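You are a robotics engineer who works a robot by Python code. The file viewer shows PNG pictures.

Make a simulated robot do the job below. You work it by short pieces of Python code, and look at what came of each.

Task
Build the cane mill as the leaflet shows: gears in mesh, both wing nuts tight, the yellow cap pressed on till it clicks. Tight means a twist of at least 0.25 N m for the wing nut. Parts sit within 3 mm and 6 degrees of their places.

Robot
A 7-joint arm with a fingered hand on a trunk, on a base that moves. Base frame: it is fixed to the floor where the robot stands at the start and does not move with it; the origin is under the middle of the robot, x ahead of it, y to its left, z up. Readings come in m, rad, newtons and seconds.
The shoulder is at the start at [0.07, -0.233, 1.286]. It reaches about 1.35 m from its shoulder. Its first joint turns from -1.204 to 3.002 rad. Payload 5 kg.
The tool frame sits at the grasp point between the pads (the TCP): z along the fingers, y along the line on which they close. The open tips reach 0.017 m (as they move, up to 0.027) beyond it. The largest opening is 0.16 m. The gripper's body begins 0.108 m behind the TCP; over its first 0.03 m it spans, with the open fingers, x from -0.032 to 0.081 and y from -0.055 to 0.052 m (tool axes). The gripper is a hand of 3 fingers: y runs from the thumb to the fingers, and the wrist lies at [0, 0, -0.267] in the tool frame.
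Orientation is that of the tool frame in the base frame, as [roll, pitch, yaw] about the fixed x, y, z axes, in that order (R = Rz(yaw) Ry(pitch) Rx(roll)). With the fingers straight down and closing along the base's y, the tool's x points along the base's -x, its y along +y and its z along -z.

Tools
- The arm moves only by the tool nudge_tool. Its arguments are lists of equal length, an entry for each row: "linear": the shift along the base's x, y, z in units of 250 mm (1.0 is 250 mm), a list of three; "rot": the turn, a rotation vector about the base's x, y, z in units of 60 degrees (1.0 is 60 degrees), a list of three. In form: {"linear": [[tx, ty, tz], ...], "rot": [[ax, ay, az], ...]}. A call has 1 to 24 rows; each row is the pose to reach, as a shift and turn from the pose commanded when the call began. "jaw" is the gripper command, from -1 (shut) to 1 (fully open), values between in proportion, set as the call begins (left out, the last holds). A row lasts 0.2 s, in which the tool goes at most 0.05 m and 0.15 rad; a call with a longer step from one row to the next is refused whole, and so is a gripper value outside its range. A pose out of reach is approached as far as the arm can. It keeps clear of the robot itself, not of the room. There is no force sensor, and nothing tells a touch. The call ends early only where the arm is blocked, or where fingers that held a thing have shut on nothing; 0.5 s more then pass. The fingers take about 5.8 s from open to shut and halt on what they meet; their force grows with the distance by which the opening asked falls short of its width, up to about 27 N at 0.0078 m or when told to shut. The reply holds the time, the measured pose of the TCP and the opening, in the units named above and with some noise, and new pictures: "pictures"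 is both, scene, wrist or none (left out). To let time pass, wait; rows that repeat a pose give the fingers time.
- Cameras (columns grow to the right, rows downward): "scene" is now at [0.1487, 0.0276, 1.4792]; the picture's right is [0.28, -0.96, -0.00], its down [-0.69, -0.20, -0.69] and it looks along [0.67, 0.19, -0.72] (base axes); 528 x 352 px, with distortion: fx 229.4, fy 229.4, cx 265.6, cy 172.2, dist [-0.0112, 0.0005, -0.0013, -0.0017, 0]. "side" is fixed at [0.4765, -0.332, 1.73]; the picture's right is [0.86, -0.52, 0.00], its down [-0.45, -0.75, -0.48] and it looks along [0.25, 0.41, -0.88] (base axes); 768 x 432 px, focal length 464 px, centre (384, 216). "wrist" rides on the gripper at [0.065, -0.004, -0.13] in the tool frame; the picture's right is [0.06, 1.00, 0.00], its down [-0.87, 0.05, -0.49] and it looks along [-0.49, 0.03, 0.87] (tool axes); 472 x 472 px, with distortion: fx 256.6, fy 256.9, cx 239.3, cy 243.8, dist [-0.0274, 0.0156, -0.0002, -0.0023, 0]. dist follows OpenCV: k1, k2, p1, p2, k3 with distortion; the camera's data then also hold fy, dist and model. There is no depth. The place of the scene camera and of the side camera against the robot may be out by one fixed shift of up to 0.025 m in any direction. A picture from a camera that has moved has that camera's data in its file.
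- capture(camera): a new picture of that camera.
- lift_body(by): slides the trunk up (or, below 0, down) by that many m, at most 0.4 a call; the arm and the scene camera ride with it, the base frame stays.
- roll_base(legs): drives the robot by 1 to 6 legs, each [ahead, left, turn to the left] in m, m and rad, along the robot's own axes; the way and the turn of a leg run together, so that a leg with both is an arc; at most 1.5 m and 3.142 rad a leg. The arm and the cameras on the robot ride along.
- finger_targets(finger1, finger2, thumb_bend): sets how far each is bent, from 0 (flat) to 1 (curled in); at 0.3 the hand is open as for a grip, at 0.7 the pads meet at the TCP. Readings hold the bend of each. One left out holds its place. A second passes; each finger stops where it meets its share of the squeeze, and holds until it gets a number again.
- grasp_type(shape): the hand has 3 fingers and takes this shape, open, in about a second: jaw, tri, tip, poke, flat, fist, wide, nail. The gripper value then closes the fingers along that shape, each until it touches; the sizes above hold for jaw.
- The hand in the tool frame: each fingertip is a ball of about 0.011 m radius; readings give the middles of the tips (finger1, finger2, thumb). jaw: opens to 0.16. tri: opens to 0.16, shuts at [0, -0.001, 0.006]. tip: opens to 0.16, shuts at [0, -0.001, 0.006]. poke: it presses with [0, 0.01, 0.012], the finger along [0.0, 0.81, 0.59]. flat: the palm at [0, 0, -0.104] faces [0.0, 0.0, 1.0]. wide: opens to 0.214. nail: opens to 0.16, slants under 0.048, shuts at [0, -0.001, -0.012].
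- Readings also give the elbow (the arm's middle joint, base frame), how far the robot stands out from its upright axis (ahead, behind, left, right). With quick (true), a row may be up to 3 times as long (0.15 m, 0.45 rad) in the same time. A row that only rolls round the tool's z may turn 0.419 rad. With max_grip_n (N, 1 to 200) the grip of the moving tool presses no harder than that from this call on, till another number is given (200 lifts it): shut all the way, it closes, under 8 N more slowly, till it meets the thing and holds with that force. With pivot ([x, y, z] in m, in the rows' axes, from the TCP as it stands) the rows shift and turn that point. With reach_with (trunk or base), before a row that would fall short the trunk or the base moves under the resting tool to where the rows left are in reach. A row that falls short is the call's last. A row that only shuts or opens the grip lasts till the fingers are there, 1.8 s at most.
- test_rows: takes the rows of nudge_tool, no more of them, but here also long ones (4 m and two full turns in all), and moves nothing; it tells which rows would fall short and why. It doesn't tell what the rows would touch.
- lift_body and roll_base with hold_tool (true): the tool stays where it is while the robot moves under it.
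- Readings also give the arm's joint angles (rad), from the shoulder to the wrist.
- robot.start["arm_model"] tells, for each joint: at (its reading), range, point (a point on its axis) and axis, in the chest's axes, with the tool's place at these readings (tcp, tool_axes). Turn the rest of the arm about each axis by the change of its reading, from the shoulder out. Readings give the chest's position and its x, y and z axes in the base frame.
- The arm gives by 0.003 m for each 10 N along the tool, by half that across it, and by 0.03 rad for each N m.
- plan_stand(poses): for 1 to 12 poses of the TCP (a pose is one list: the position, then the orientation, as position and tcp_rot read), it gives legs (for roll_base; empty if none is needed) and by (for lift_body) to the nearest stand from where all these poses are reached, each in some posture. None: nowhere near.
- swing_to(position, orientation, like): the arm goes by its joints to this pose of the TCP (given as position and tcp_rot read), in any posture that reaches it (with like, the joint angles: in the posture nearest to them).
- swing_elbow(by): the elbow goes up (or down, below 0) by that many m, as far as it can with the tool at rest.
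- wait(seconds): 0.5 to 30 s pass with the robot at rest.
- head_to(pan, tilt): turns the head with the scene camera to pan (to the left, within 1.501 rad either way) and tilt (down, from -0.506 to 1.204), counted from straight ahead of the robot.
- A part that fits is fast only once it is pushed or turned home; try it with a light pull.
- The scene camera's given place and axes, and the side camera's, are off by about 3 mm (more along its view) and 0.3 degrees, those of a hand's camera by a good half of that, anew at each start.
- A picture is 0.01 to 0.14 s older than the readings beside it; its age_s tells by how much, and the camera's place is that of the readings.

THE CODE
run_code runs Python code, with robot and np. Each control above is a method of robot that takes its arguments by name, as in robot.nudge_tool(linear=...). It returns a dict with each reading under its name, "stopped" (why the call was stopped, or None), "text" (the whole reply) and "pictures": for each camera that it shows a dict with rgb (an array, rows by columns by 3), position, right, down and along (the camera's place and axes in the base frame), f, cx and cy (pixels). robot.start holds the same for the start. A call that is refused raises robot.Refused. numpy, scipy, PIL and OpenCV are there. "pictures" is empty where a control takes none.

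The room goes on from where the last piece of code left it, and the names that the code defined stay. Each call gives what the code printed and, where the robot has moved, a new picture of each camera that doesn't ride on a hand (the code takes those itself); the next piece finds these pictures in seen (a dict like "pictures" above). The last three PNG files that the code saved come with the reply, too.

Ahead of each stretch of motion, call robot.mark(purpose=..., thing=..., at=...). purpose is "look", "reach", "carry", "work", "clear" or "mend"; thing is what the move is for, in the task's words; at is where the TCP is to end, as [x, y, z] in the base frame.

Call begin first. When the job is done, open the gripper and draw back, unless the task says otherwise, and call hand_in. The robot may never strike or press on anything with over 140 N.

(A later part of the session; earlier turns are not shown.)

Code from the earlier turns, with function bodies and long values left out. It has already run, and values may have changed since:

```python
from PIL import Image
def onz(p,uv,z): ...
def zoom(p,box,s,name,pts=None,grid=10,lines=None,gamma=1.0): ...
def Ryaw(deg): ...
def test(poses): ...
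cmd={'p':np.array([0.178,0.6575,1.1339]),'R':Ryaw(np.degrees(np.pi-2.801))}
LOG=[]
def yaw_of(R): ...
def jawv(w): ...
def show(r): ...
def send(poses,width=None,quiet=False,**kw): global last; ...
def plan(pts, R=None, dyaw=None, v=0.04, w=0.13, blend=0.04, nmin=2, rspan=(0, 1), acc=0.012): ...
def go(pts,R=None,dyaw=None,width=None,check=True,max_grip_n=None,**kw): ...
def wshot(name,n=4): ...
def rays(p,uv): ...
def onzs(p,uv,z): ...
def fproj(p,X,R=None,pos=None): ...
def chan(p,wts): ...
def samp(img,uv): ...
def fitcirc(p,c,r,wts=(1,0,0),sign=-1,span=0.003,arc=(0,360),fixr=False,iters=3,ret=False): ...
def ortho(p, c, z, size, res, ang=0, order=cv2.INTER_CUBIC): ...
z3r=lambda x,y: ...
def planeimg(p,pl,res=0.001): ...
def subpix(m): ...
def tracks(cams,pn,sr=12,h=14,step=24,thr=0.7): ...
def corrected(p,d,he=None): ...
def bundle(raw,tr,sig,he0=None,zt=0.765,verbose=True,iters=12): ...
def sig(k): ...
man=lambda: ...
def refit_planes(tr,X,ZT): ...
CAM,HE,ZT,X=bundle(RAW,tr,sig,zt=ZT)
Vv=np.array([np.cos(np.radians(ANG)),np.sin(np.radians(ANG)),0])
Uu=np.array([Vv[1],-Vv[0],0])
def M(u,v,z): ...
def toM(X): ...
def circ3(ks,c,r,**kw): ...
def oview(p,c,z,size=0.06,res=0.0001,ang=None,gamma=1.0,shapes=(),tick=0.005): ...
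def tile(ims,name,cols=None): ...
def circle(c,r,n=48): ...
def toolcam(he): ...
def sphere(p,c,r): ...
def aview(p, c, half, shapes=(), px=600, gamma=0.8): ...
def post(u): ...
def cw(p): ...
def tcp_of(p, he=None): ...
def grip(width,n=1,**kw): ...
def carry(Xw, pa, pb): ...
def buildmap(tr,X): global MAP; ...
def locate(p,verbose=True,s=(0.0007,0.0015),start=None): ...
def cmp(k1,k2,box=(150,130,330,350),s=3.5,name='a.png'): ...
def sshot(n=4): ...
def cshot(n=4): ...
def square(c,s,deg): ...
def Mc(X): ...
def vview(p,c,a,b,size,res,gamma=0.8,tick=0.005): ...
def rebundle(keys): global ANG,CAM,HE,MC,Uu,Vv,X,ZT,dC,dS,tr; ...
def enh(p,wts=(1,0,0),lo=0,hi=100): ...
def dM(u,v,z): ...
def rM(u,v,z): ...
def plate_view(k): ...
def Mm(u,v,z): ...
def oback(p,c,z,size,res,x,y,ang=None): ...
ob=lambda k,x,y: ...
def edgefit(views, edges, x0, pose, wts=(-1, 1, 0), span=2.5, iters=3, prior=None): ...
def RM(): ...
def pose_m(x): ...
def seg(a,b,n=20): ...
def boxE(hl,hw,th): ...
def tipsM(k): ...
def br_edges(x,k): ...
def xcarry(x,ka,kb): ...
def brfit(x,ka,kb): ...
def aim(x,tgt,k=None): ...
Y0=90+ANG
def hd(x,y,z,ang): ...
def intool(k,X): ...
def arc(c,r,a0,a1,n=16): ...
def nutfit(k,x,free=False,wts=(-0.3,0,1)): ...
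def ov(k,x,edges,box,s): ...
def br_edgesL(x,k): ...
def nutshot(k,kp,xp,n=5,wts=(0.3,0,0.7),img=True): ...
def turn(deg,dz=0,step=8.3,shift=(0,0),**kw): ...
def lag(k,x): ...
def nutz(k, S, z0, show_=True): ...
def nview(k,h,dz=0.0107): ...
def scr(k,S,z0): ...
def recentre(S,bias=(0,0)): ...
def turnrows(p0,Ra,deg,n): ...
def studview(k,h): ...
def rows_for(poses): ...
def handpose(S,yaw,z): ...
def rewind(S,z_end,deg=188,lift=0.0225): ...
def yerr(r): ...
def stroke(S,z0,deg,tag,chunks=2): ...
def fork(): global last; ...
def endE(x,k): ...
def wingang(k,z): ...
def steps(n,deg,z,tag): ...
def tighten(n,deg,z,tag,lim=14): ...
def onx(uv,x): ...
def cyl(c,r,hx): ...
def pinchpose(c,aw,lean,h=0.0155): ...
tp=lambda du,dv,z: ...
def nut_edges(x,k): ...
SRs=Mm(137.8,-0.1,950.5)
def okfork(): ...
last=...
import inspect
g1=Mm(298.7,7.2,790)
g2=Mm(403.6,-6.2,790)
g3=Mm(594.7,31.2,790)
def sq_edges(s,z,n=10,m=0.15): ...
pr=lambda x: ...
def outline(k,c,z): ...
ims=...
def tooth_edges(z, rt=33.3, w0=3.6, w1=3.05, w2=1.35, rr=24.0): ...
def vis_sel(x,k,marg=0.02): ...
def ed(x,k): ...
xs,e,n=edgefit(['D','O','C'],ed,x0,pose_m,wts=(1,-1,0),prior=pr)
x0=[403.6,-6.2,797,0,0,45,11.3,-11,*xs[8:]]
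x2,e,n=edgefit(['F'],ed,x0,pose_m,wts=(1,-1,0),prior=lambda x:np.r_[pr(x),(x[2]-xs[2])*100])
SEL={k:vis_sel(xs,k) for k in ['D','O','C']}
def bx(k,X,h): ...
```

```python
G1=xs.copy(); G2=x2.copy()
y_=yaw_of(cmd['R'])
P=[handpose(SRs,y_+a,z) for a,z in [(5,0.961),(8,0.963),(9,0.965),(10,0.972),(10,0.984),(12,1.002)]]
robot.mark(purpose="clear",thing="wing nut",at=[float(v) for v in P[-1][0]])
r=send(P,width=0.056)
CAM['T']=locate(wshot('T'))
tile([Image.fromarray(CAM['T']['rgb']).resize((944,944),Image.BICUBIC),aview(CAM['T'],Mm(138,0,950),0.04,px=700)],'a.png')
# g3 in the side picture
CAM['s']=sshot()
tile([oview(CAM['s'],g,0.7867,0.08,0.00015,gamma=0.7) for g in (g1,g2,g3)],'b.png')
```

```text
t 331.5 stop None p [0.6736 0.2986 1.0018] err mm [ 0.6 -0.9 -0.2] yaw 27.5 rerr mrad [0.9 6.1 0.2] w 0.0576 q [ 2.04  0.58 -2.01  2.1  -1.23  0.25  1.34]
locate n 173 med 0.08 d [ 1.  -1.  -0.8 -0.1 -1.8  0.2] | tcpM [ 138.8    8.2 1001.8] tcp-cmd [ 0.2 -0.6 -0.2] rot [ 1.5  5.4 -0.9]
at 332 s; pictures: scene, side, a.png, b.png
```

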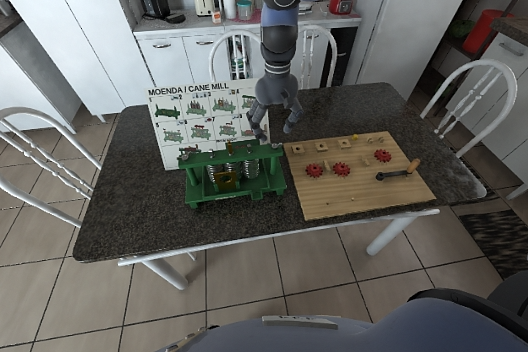

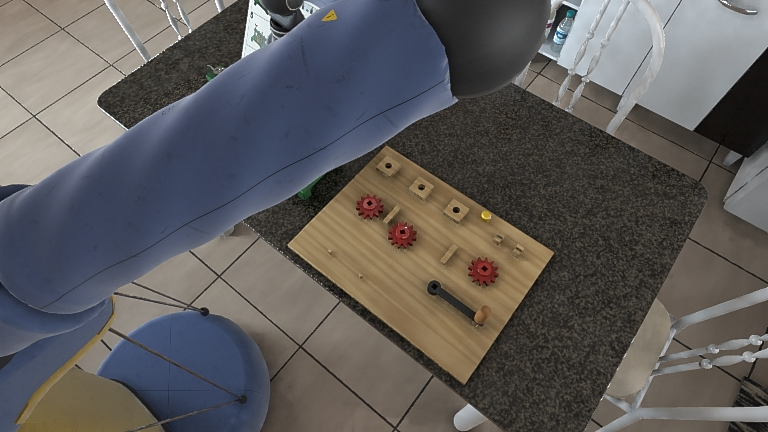

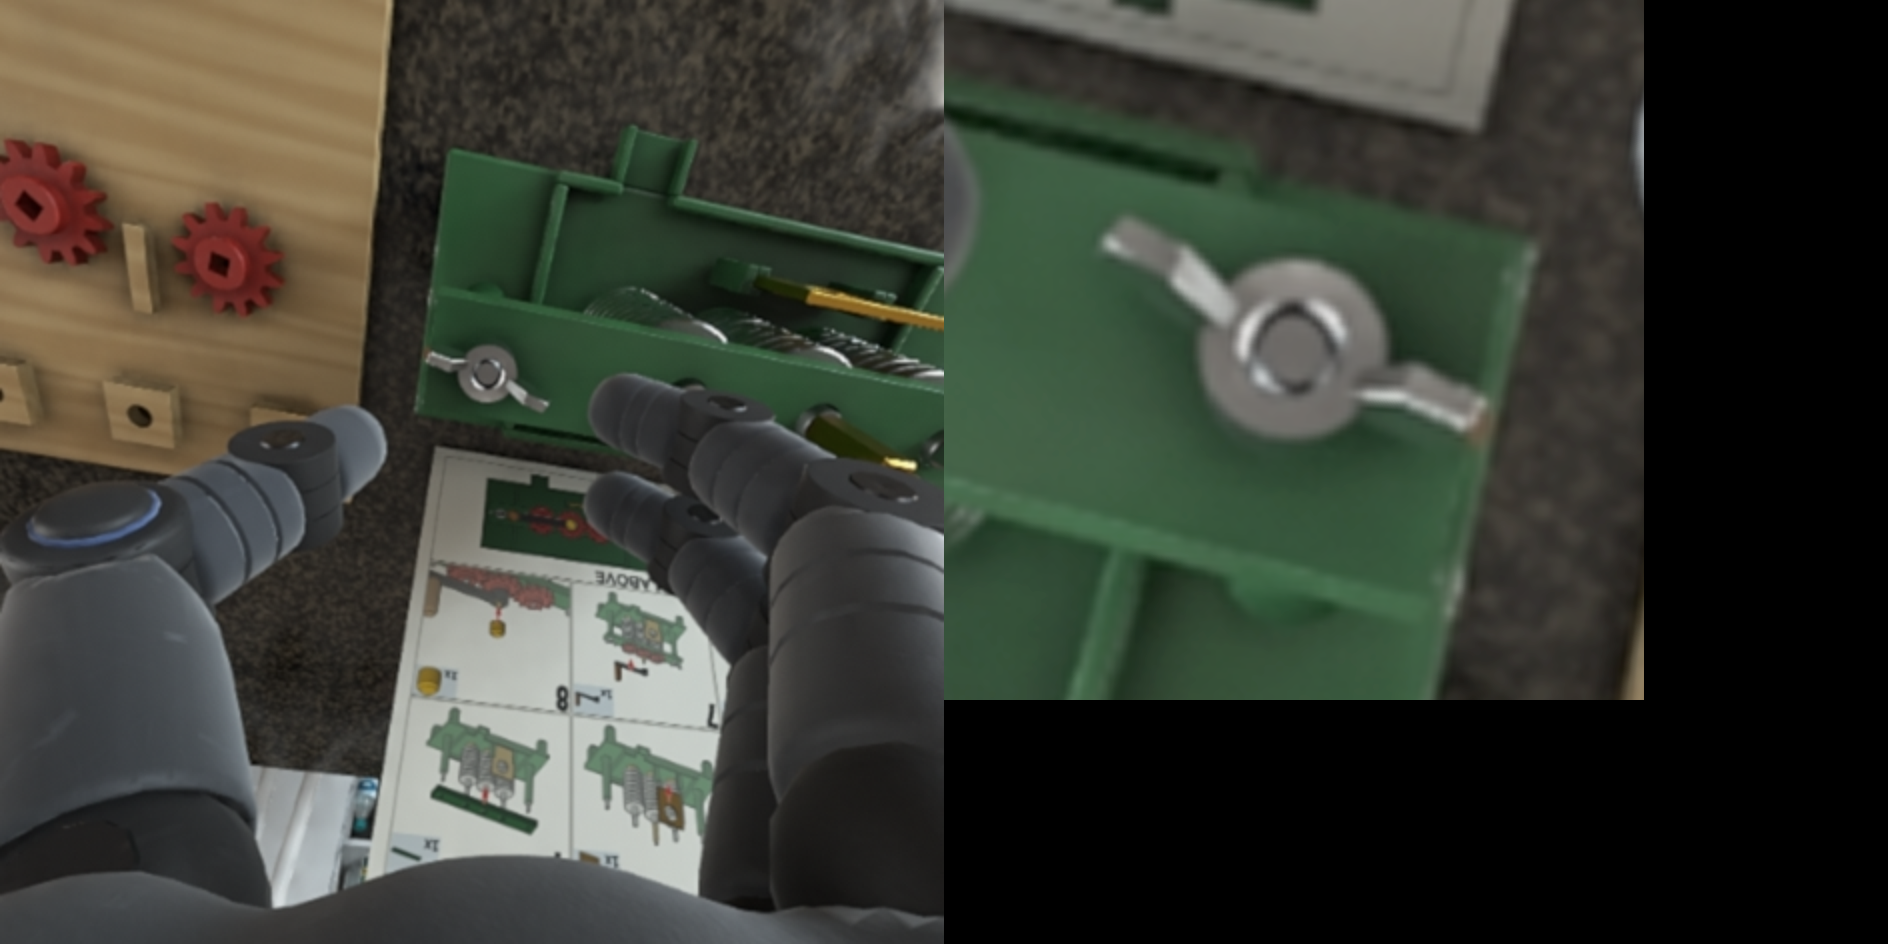

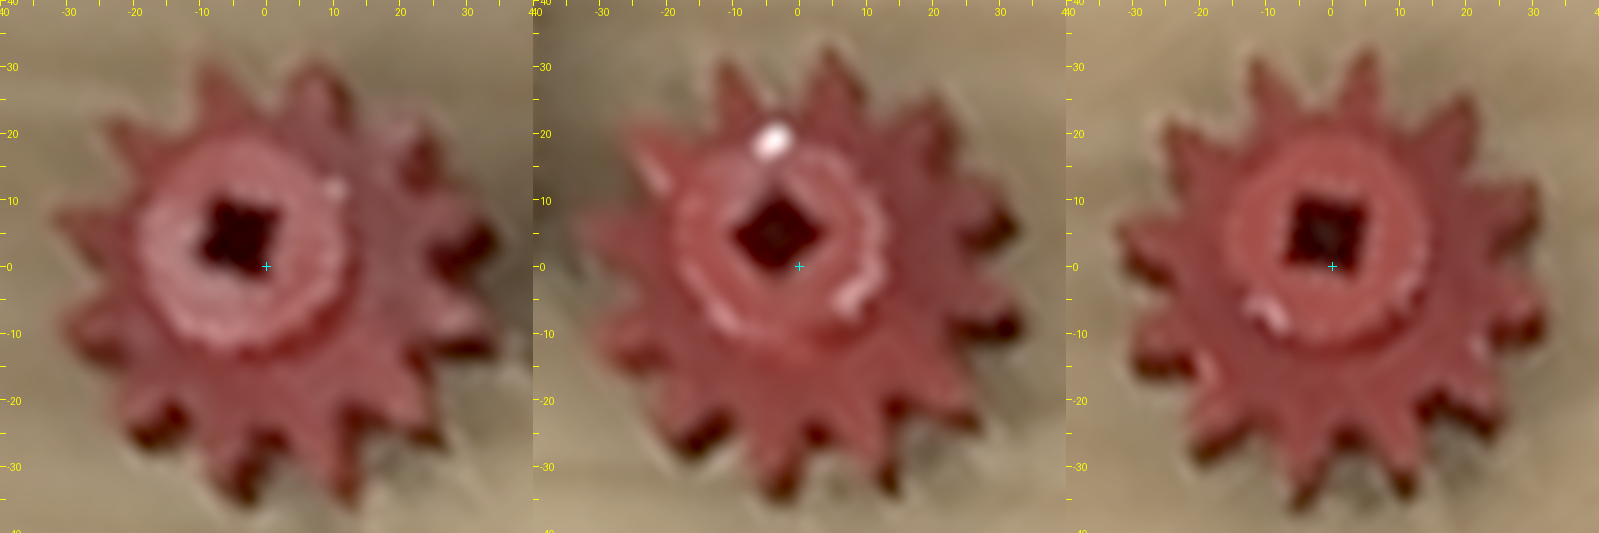

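```python
tgt=Mm(594.7,31.2,822)
robot.mark(purpose="reach",thing="gear",at=[float(v) for v in Mm(594.7,31.2,789.5)])
r=go([Mm(300,10,995),Mm(560,30,900),tgt],R=Ryaw(Y0-25),width=0.080,v=0.048,blend=0.09,rspan=(0.0,0.85))
CAM['U']=locate(wshot('U'))
GP=[11.3,-10.2,3.6,3.05,1.15]
def fitgear(ks,x0,flat=True,zfix=None,mask=None,verbose=True,span=2.5):
    global SEL
    SEL={k:[j for j in vis_sel(x0,k) if mask is None or mask(k,x0,j)] for k in ks}
    def ed6(x,k):
        T=tooth_edges(GP[1],33.3,*GP[2:]); return sq_edges(GP[0],0)+[T[j][0] for j in SEL[k]]
    def pr6(x):
        return np.r_[(x[3]-x0[3])*(100 if flat else 0.05),(x[4]-x0[4])*(100 if flat else 0.05),(x[2]-x0[2])*(0.05 if zfix is None else zfix)]
    x,e,n=edgefit(ks,ed6,x0,pose_m,wts=(1,-1,0),prior=pr6,span=span)
    if verbose: print('gear',np.round(x,2),round(e,3),n)
    return x,ed6
G3,ed6=fitgear(['U'],[594.7,31.2,797,0,0,-10],span=4)
G3,ed6=fitgear(['U'],G3)
print(last['fingertips'])
tile([Image.fromarray(CAM['U']['rgb']).resize((944,944),Image.BICUBIC),ov('U',G3,ed6,bx('U',g3,78),6)],'a.png')
```

```text
t 335.0 stop None p [ 0.8571 -0.1218  0.8218] err mm [-1.1 -3.2 -0.2] yaw 85.9 rerr mrad [-2.1 -1.4 -1.6] w 0.0795 q [ 1.85  1.17 -2.17  1.74 -1.21  0.04 -0.62]
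locate n 25 med 0.08 d [-0.   0.5  0.6  0.3 -0.3  0.5] | tcpM [597.1  30.3 821.4] tcp-cmd [ 0.1 -2.6 -0.6] rot [-1.3 -2.5 -1.3]
gear [585.86  30.42 794.15   0.    -0.     0.67] 0.239 13
gear [582.44  28.15 794.98   0.     0.     7.31] 0.098 17
[[0.0147, 0.0503, 0.0063], [-0.0156, 0.0503, 0.0063], [0.0003, -0.0519, 0.0045]]
at 335 s; pictures: scene, side, a.png
```

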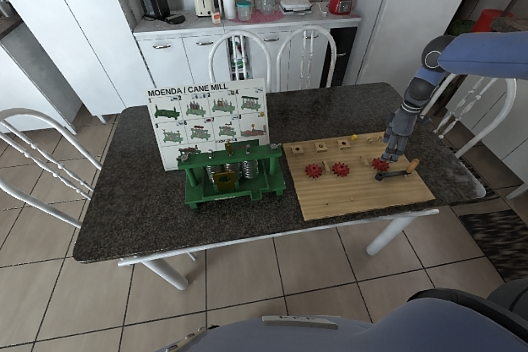

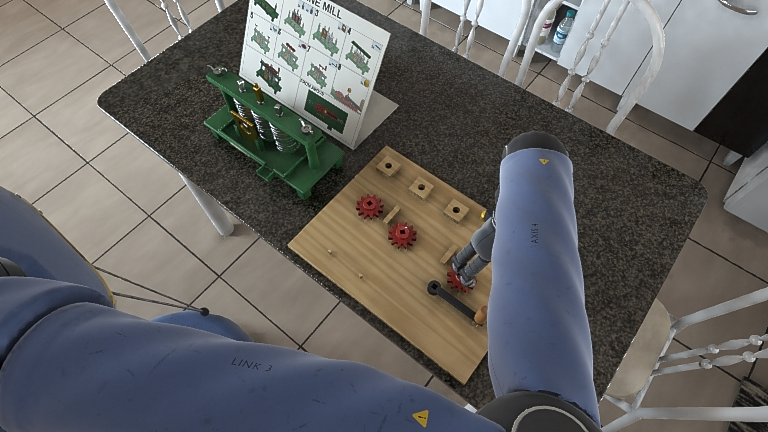

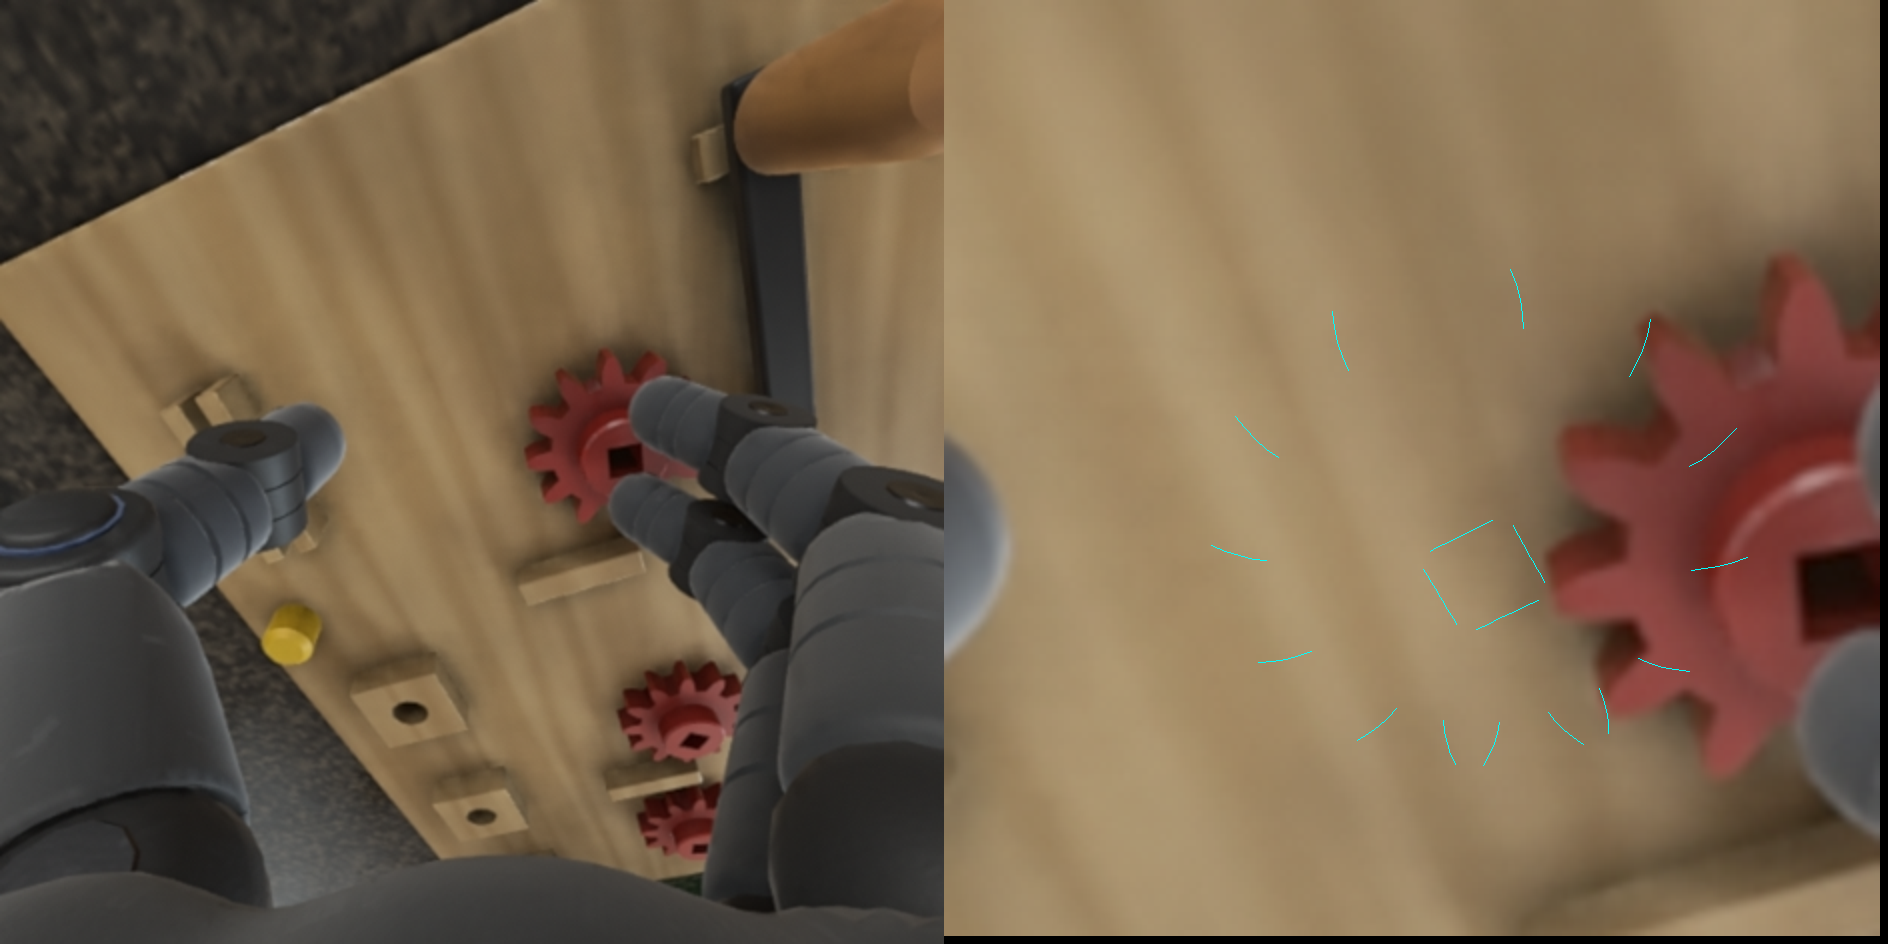

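```python
CAM['U1']=locate(wshot('U1'))
X=onz(CAM['U1'],(312.5,229),0.797); print(Mc(X))
s2=sshot()
box=(330,170,570,370)
tile([zoom(CAM['s'],box,3.5,'t.jpg',grid=0),zoom(s2,box,3.5,'t.jpg',grid=0)],'b.png')
tile([oview(CAM[k],X,z,0.09,0.00015,gamma=0.7) for k,z in [('U',0.797),('U1',0.797),('U1',0.7867)]],'a.png')
print(last['text'])
print(LOG[-2][2]['chest position'],LOG[-1][2]['chest position'])
```

```text
locate n 25 med 0.08 d [-0.   0.6  0.6  0.2 -0.3  0.5] | tcpM [597.1  30.4 821.4] tcp-cmd [ 0.1 -2.5 -0.6] rot [-1.4 -2.5 -1.3]
[567.4 -10.  797. ]
t: 335.0
position: [0.8571, -0.1218, 0.8218]
tcp_rot: [-3.14, -0.002, -1.642]
grip_width: 0.0795
shape: jaw
bend: [0.5, 0.5, 0.5]
fingertips: [[0.0147, 0.0503, 0.0063], [-0.0156, 0.0503, 0.0063], [0.0003, -0.0519, 0.0045]]
joint angles: [1.847, 1.173, -2.171, 1.738, -1.213, 0.04, -0.618]
elbow: [0.5603, -0.3913, 1.3342]
joints allow a turn about the tool's z of: [3.665, -2.443]
trunk travel left (down, up): [-0.676, 0.264]
robot x, y, heading: [0.0214, 0.2061, 0.338]
stands out: [0.773, 0.28, 0.28, 0.839]
chest position: [0.0267, 0.1966, 1.2878]
chest axes: [[0.943, 0.3327, -0.0037], [-0.3326, 0.943, 0.0059], [0.0054, -0.0043, 1.0]]
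head pan, tilt: [-0.15, 0.901]
[0.0282, 0.1988, 1.2866] [0.0267, 0.1966, 1.2878]
at 335 s; pictures: b.png, a.png
```

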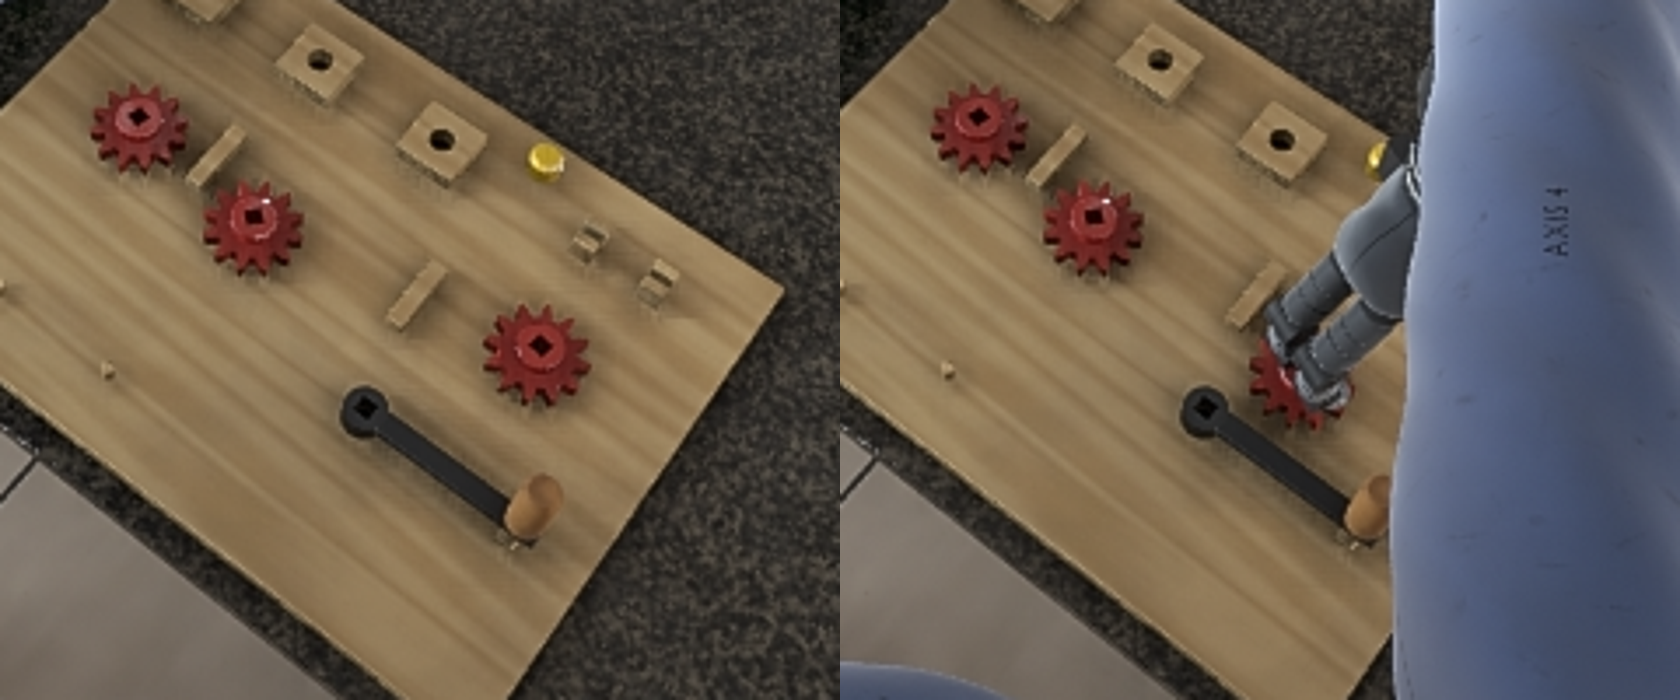

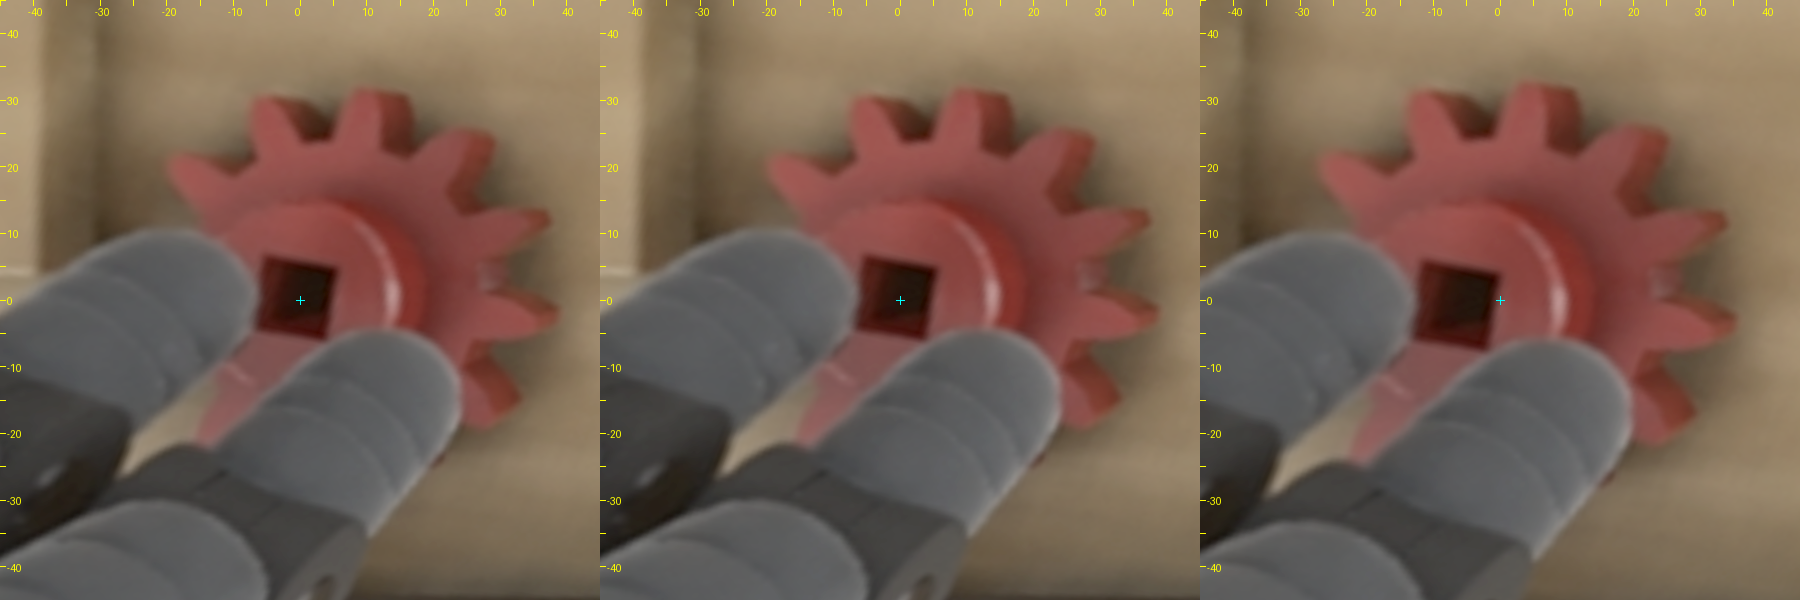

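```python
G3=np.array([567.2,-9.6,797,0,0,-10.])
c=Mm(560,-20,788)
def tipsh(G,phi,op,z=788):
    C=Mm(G[0],G[1],z); y=op/2+11
    return [circle(C+hd(0,y,0,phi),0.0112),circle(C+hd(15,-y,0,phi),0.0095),circle(C+hd(-15,-y,0,phi),0.0095),circle(C,0.0333)]
tile([oview(CAM[k],c,0.788,0.17,0.0002,gamma=0.7,shapes=tipsh(G3,ph,72)) for k,ph in [('U',95),('M',125)]],'a.png')
for ph in (95,110,125):
    P=plan([Mm(578,0,850),Mm(567.2,-9.6,845),Mm(567.2,-9.6,790)],dyaw=ph+25,w=0.14,rspan=(0,0.7))
    idx=np.unique(np.linspace(0,len(P)-1,min(24,len(P))).astype(int))
    print(ph,len(P),test([P[i] for i in idx])['text'])
```

```text
95 25 every row is in reach
fingertips at the last pose, as now bent (base frame): [[0.846, -0.146, 0.784], [0.819, -0.159, 0.784], [0.787, -0.061, 0.785]]
110 28 every row is in reach
fingertips at the last pose, as now bent (base frame): [[0.854, -0.135, 0.784], [0.832, -0.155, 0.784], [0.776, -0.068, 0.785]]
125 31 would fall short: row 17, 18, 19, 20, 21, 22, 23, 24 (row 17: joint 3, 7 at its end (1 is at the shoulder); short by 0.003 m and 0.105 rad; another posture of the arm reaches the last pose; with reach_with the robot looks for a place from which the rows are in reach)
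fingertips at the last pose, as now bent (base frame): [[0.86, -0.123, 0.784], [0.843, -0.148, 0.784], [0.767, -0.078, 0.785]]
at 335 s; pictures: scene, side, a.png
```

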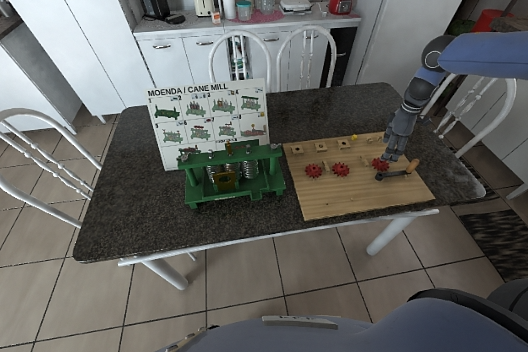

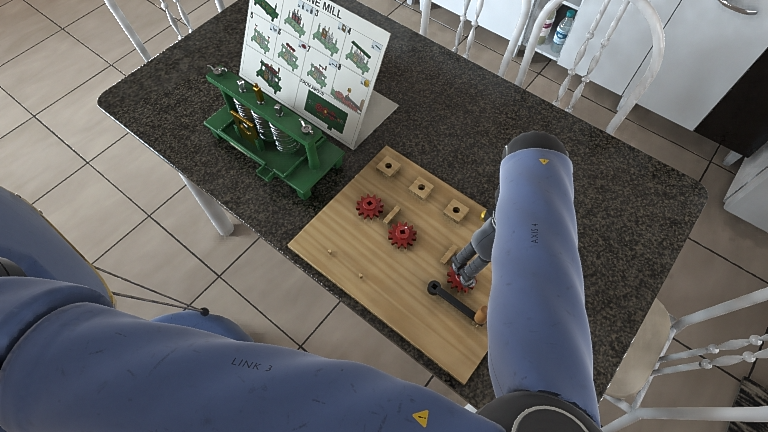

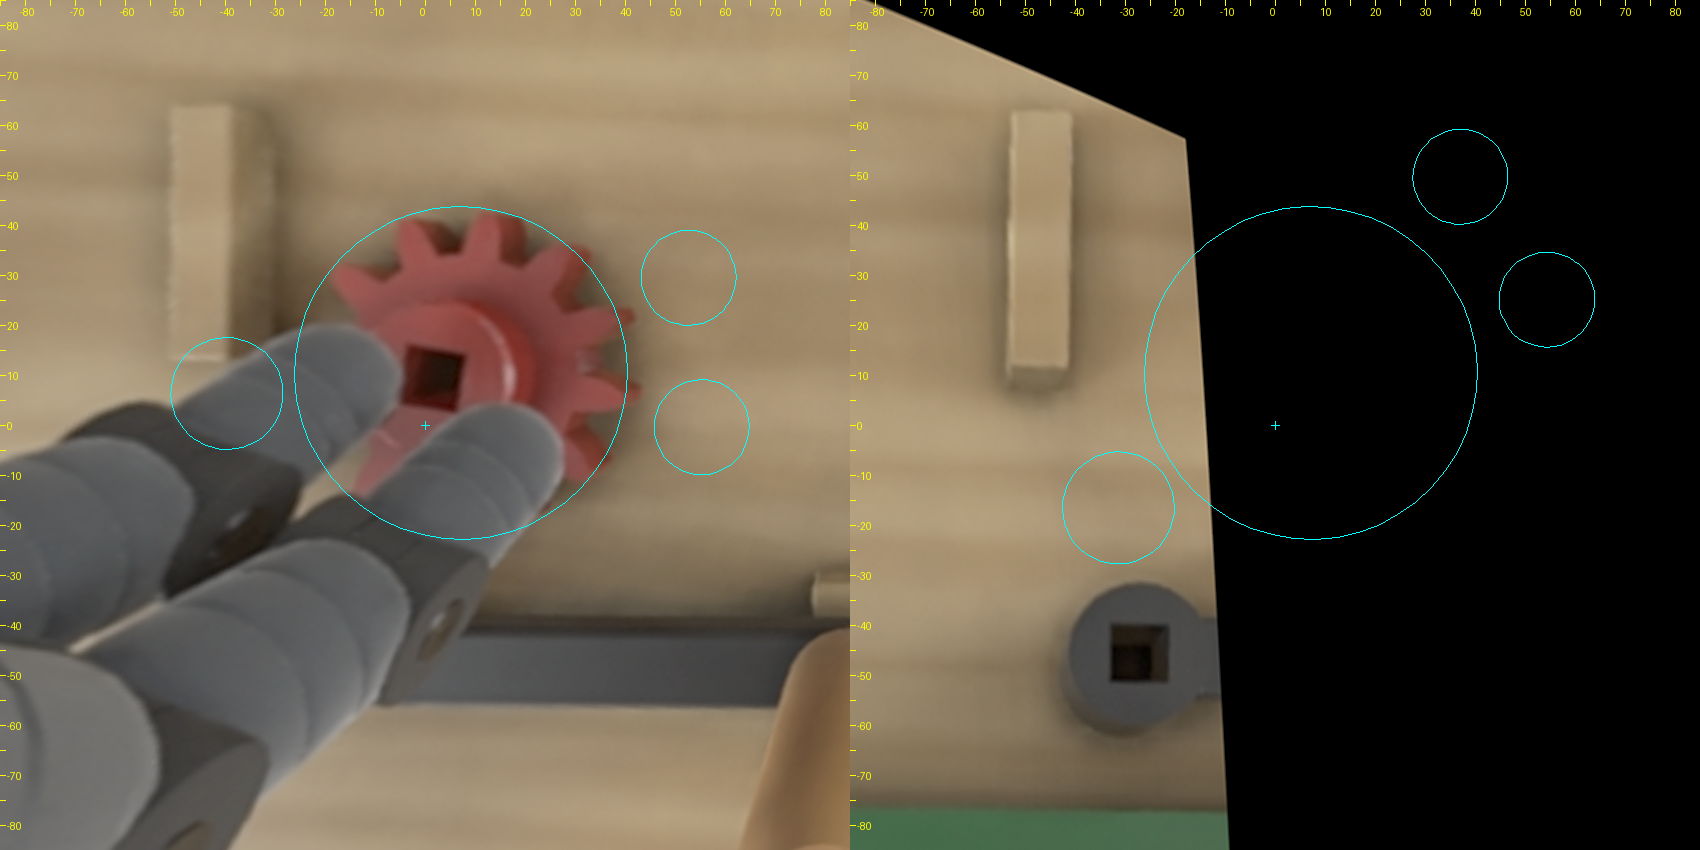

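```python
C=Mm(567.2,-9.6,0); ph=-25
robot.mark(purpose="mend",thing="gear",at=[float(v) for v in C+hd(0,22,806,ph)])
P=[(C+hd(0,y,z,ph),Ryaw(Y0+ph)) for y,z in [(36,820),(25,816),(24,808),(25,803),(31,802.7),(38,802.7),(45,802.7),(51,802.7),(54,802.7),(53,804),(44,806),(32,806),(23,806)]]
P[0]=(P[0][0]+hd(4,0,0,ph),P[0][1])
r=send(P)
CAM['U2']=locate(wshot('U2'))
g=Mc(C+hd(0,22,797,ph)); print(g)
tile([Image.fromarray(CAM['U2']['rgb']).resize((944,944),Image.BICUBIC),oview(CAM['U2'],Mm(*g),0.797,0.09,0.0001,gamma=0.7)],'a.png')
```

```text
t 337.9 stop None p [ 0.8329 -0.1089  0.8066] err mm [-0.3  0.2  0.6] yaw 85.9 rerr mrad [-0.4 -5.6 -2.6] w 0.0796 q [ 1.84  1.19 -2.18  1.8  -1.2   0.   -0.57]
locate n 11 med 0.14 d [-0.8 -0.2 -0.6 -1.4  1.   1.3] | tcpM [577.6  10.3 807.1] tcp-cmd [-0.7 -1.   1.1] rot [-3.  -5.6 -2.6]
[576.5  10.3 797. ]
at 338 s; pictures: scene, side, a.png
```

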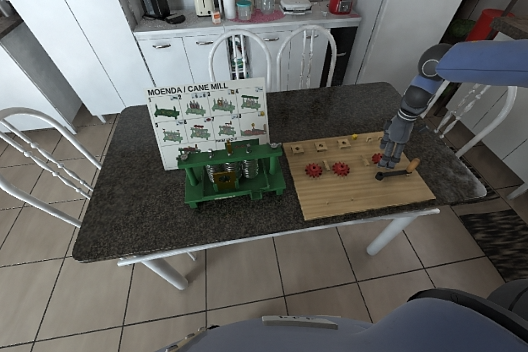

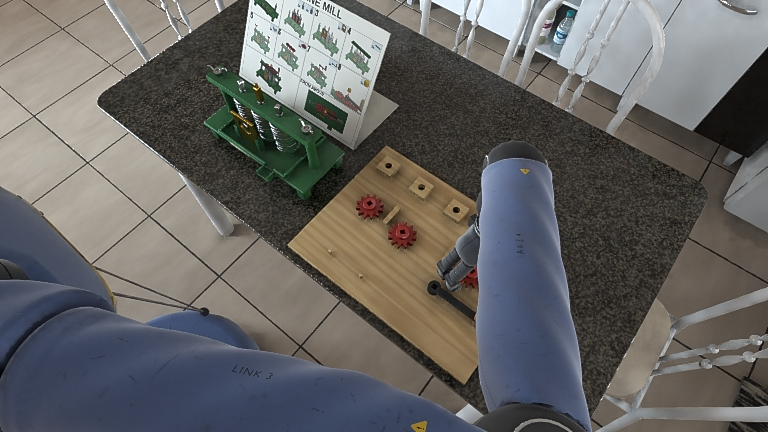

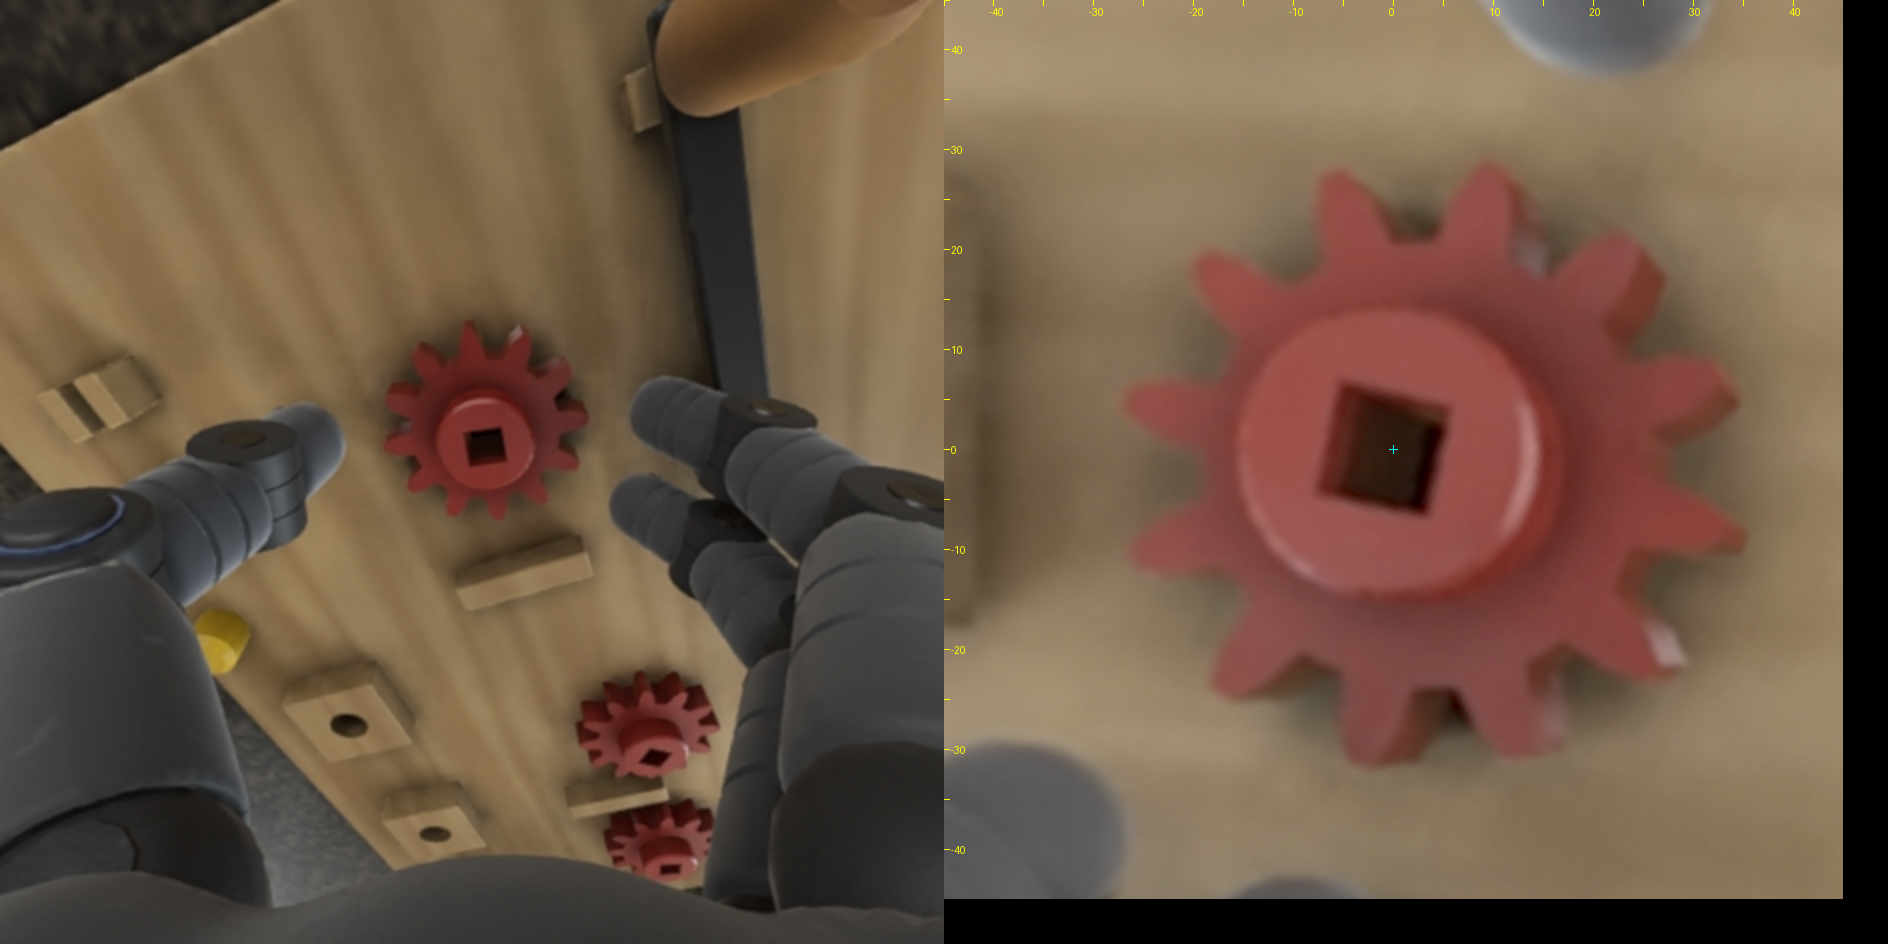

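```python
G3,ed6=fitgear(['U2'],[575.8,10.4,797,0,0,-13])
print(intool('U2',Mm(*G3[:3])))
ph=G3[5]-15
Pc,Rc_=tcp_of(CAM['U2']); off=Pc-np.array(last['position']); print(np.round(off*1000,1))
tgt=Mm(G3[0],G3[1],G3[2]-797+789.3)+hd(0,1,0,ph)-off
robot.mark(purpose="reach",thing="gear",at=[float(v) for v in tgt])
r=go([tgt],R=Ryaw(Y0+ph),width=0.072,v=0.008,acc=0.004)
CAM['U3']=locate(wshot('U3'))
x,ed6=fitgear(['U3'],G3); print(intool('U3',Mm(*x[:3])),last['fingertips'])
tile([Image.fromarray(CAM['U3']['rgb']).resize((944,944),Image.BICUBIC),ov('U3',x,ed6,bx('U3',Mm(*x[:3]),94),5)],'a.png')
```

```text
gear [575.12  10.4  796.2    0.    -0.   -12.34] 0.137 103
[-2.4  1.  10.9]
[-0.3 -1.3  0.5]
t 338.9 stop None p [ 0.8327 -0.1068  0.7904] err mm [-0.4 -0.2  2.4] yaw 83.7 rerr mrad [1.5 4.5 1.4] w 0.0713 q [ 1.8   1.18 -2.17  1.78 -1.18  0.   -0.54]
locate n 5 med 0.14 d [ 0.2 -0.3 -0.2 -0.5 -0.1  0.1] | tcpM [575.9  11.8 791.3] tcp-cmd [ 0.3 -1.4  3.3] rot [-1.8  5.1  1.5]
gear [575.9   10.39 797.42   0.    -0.   -12.37] 0.154 108
[ 0.7  1.3 -6.1] [[0.0151, 0.0445, 0.0063], [-0.0157, 0.0452, 0.0056], [0.0, -0.0481, 0.0053]]
at 339 s; pictures: scene, side, a.png
```

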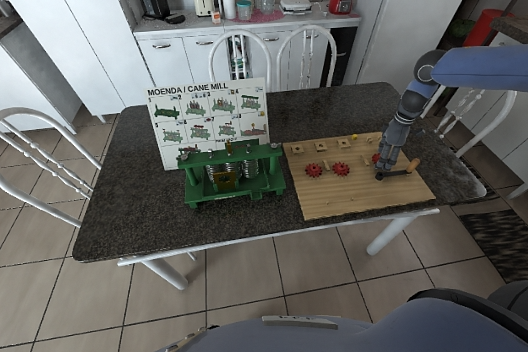

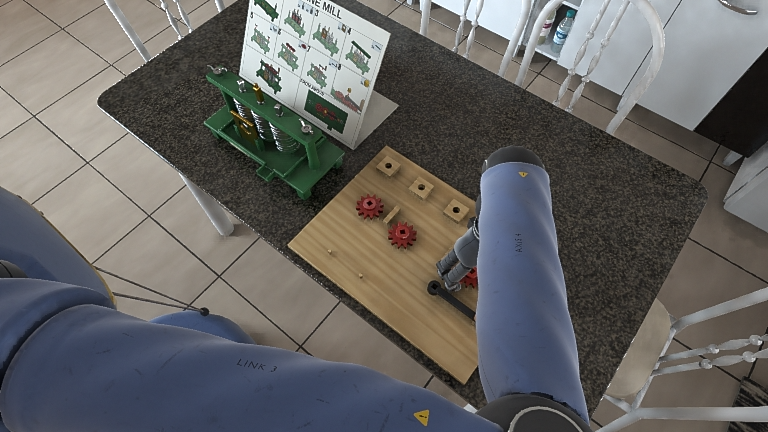

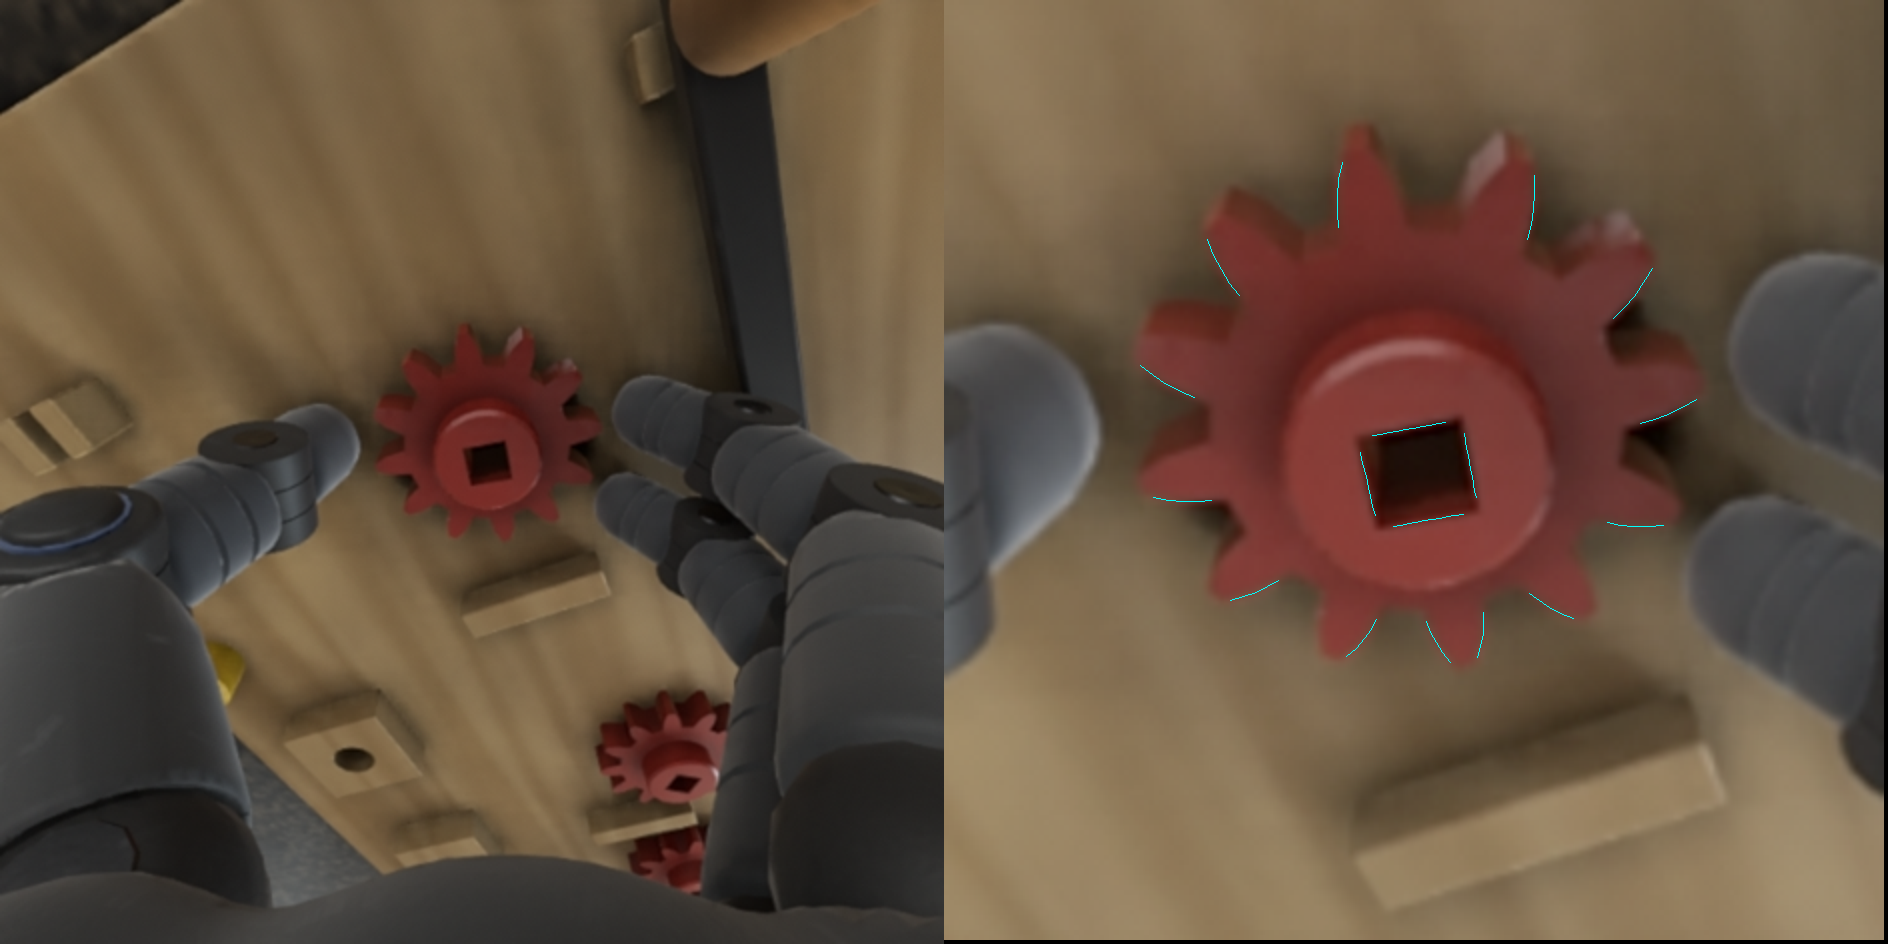

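```python
xg0=x.copy()
p_=cmd['p']+dM(0,0,1.8)
r=send([(p_,cmd['R'])]*5,jaw=-1,max_grip_n=12)
CAM['U4']=cw(wshot('U4'))
def gtool(k,x):
    R,t=pose_m(x); P_,R_=tcp_of(CAM[k]); A=R_.T@R*1000
    return np.round(R_.T@(t-P_)*1000,2), 'axis in tool(deg)',np.round(np.degrees(A[:2,2]),2),'rel',round(float(np.degrees(np.arctan2(-A[1,0],A[0,0]))),2)
x=xcarry(xg0,'U3','U4')
x,ed6=fitgear(['U4'],x,flat=False,span=4);x,ed6=fitgear(['U4'],x,flat=False); print(gtool('U4',x),last['fingertips'])
tile([Image.fromarray(CAM['U4']['rgb']).resize((944,944),Image.BICUBIC),ov('U4',x,ed6,bx('U4',Mm(*x[:3]),94),5)],'a.png')
```

```text
t 340.4 stop None p [ 0.8333 -0.1066  0.7906] err mm [0.2 0.  0.8] yaw 83.7 rerr mrad [1.4 3.5 1.4] w 0.0539 q [ 1.8   1.18 -2.17  1.78 -1.18  0.   -0.54]
gear [574.78  10.83 796.31   0.03  -0.47  -9.73] 0.138 107
gear [574.78  10.83 796.31   0.03  -0.49  -9.73] 0.149 112
(array([ 0.83,  1.53, -6.  ]), 'axis in tool(deg)', array([-0.36,  0.27]), 'rel', 17.64) [[0.0151, 0.0397, 0.0058], [-0.0149, 0.0338, 0.0062], [-0.0003, -0.037, 0.0045]]
at 340 s; pictures: scene, side, a.png
```

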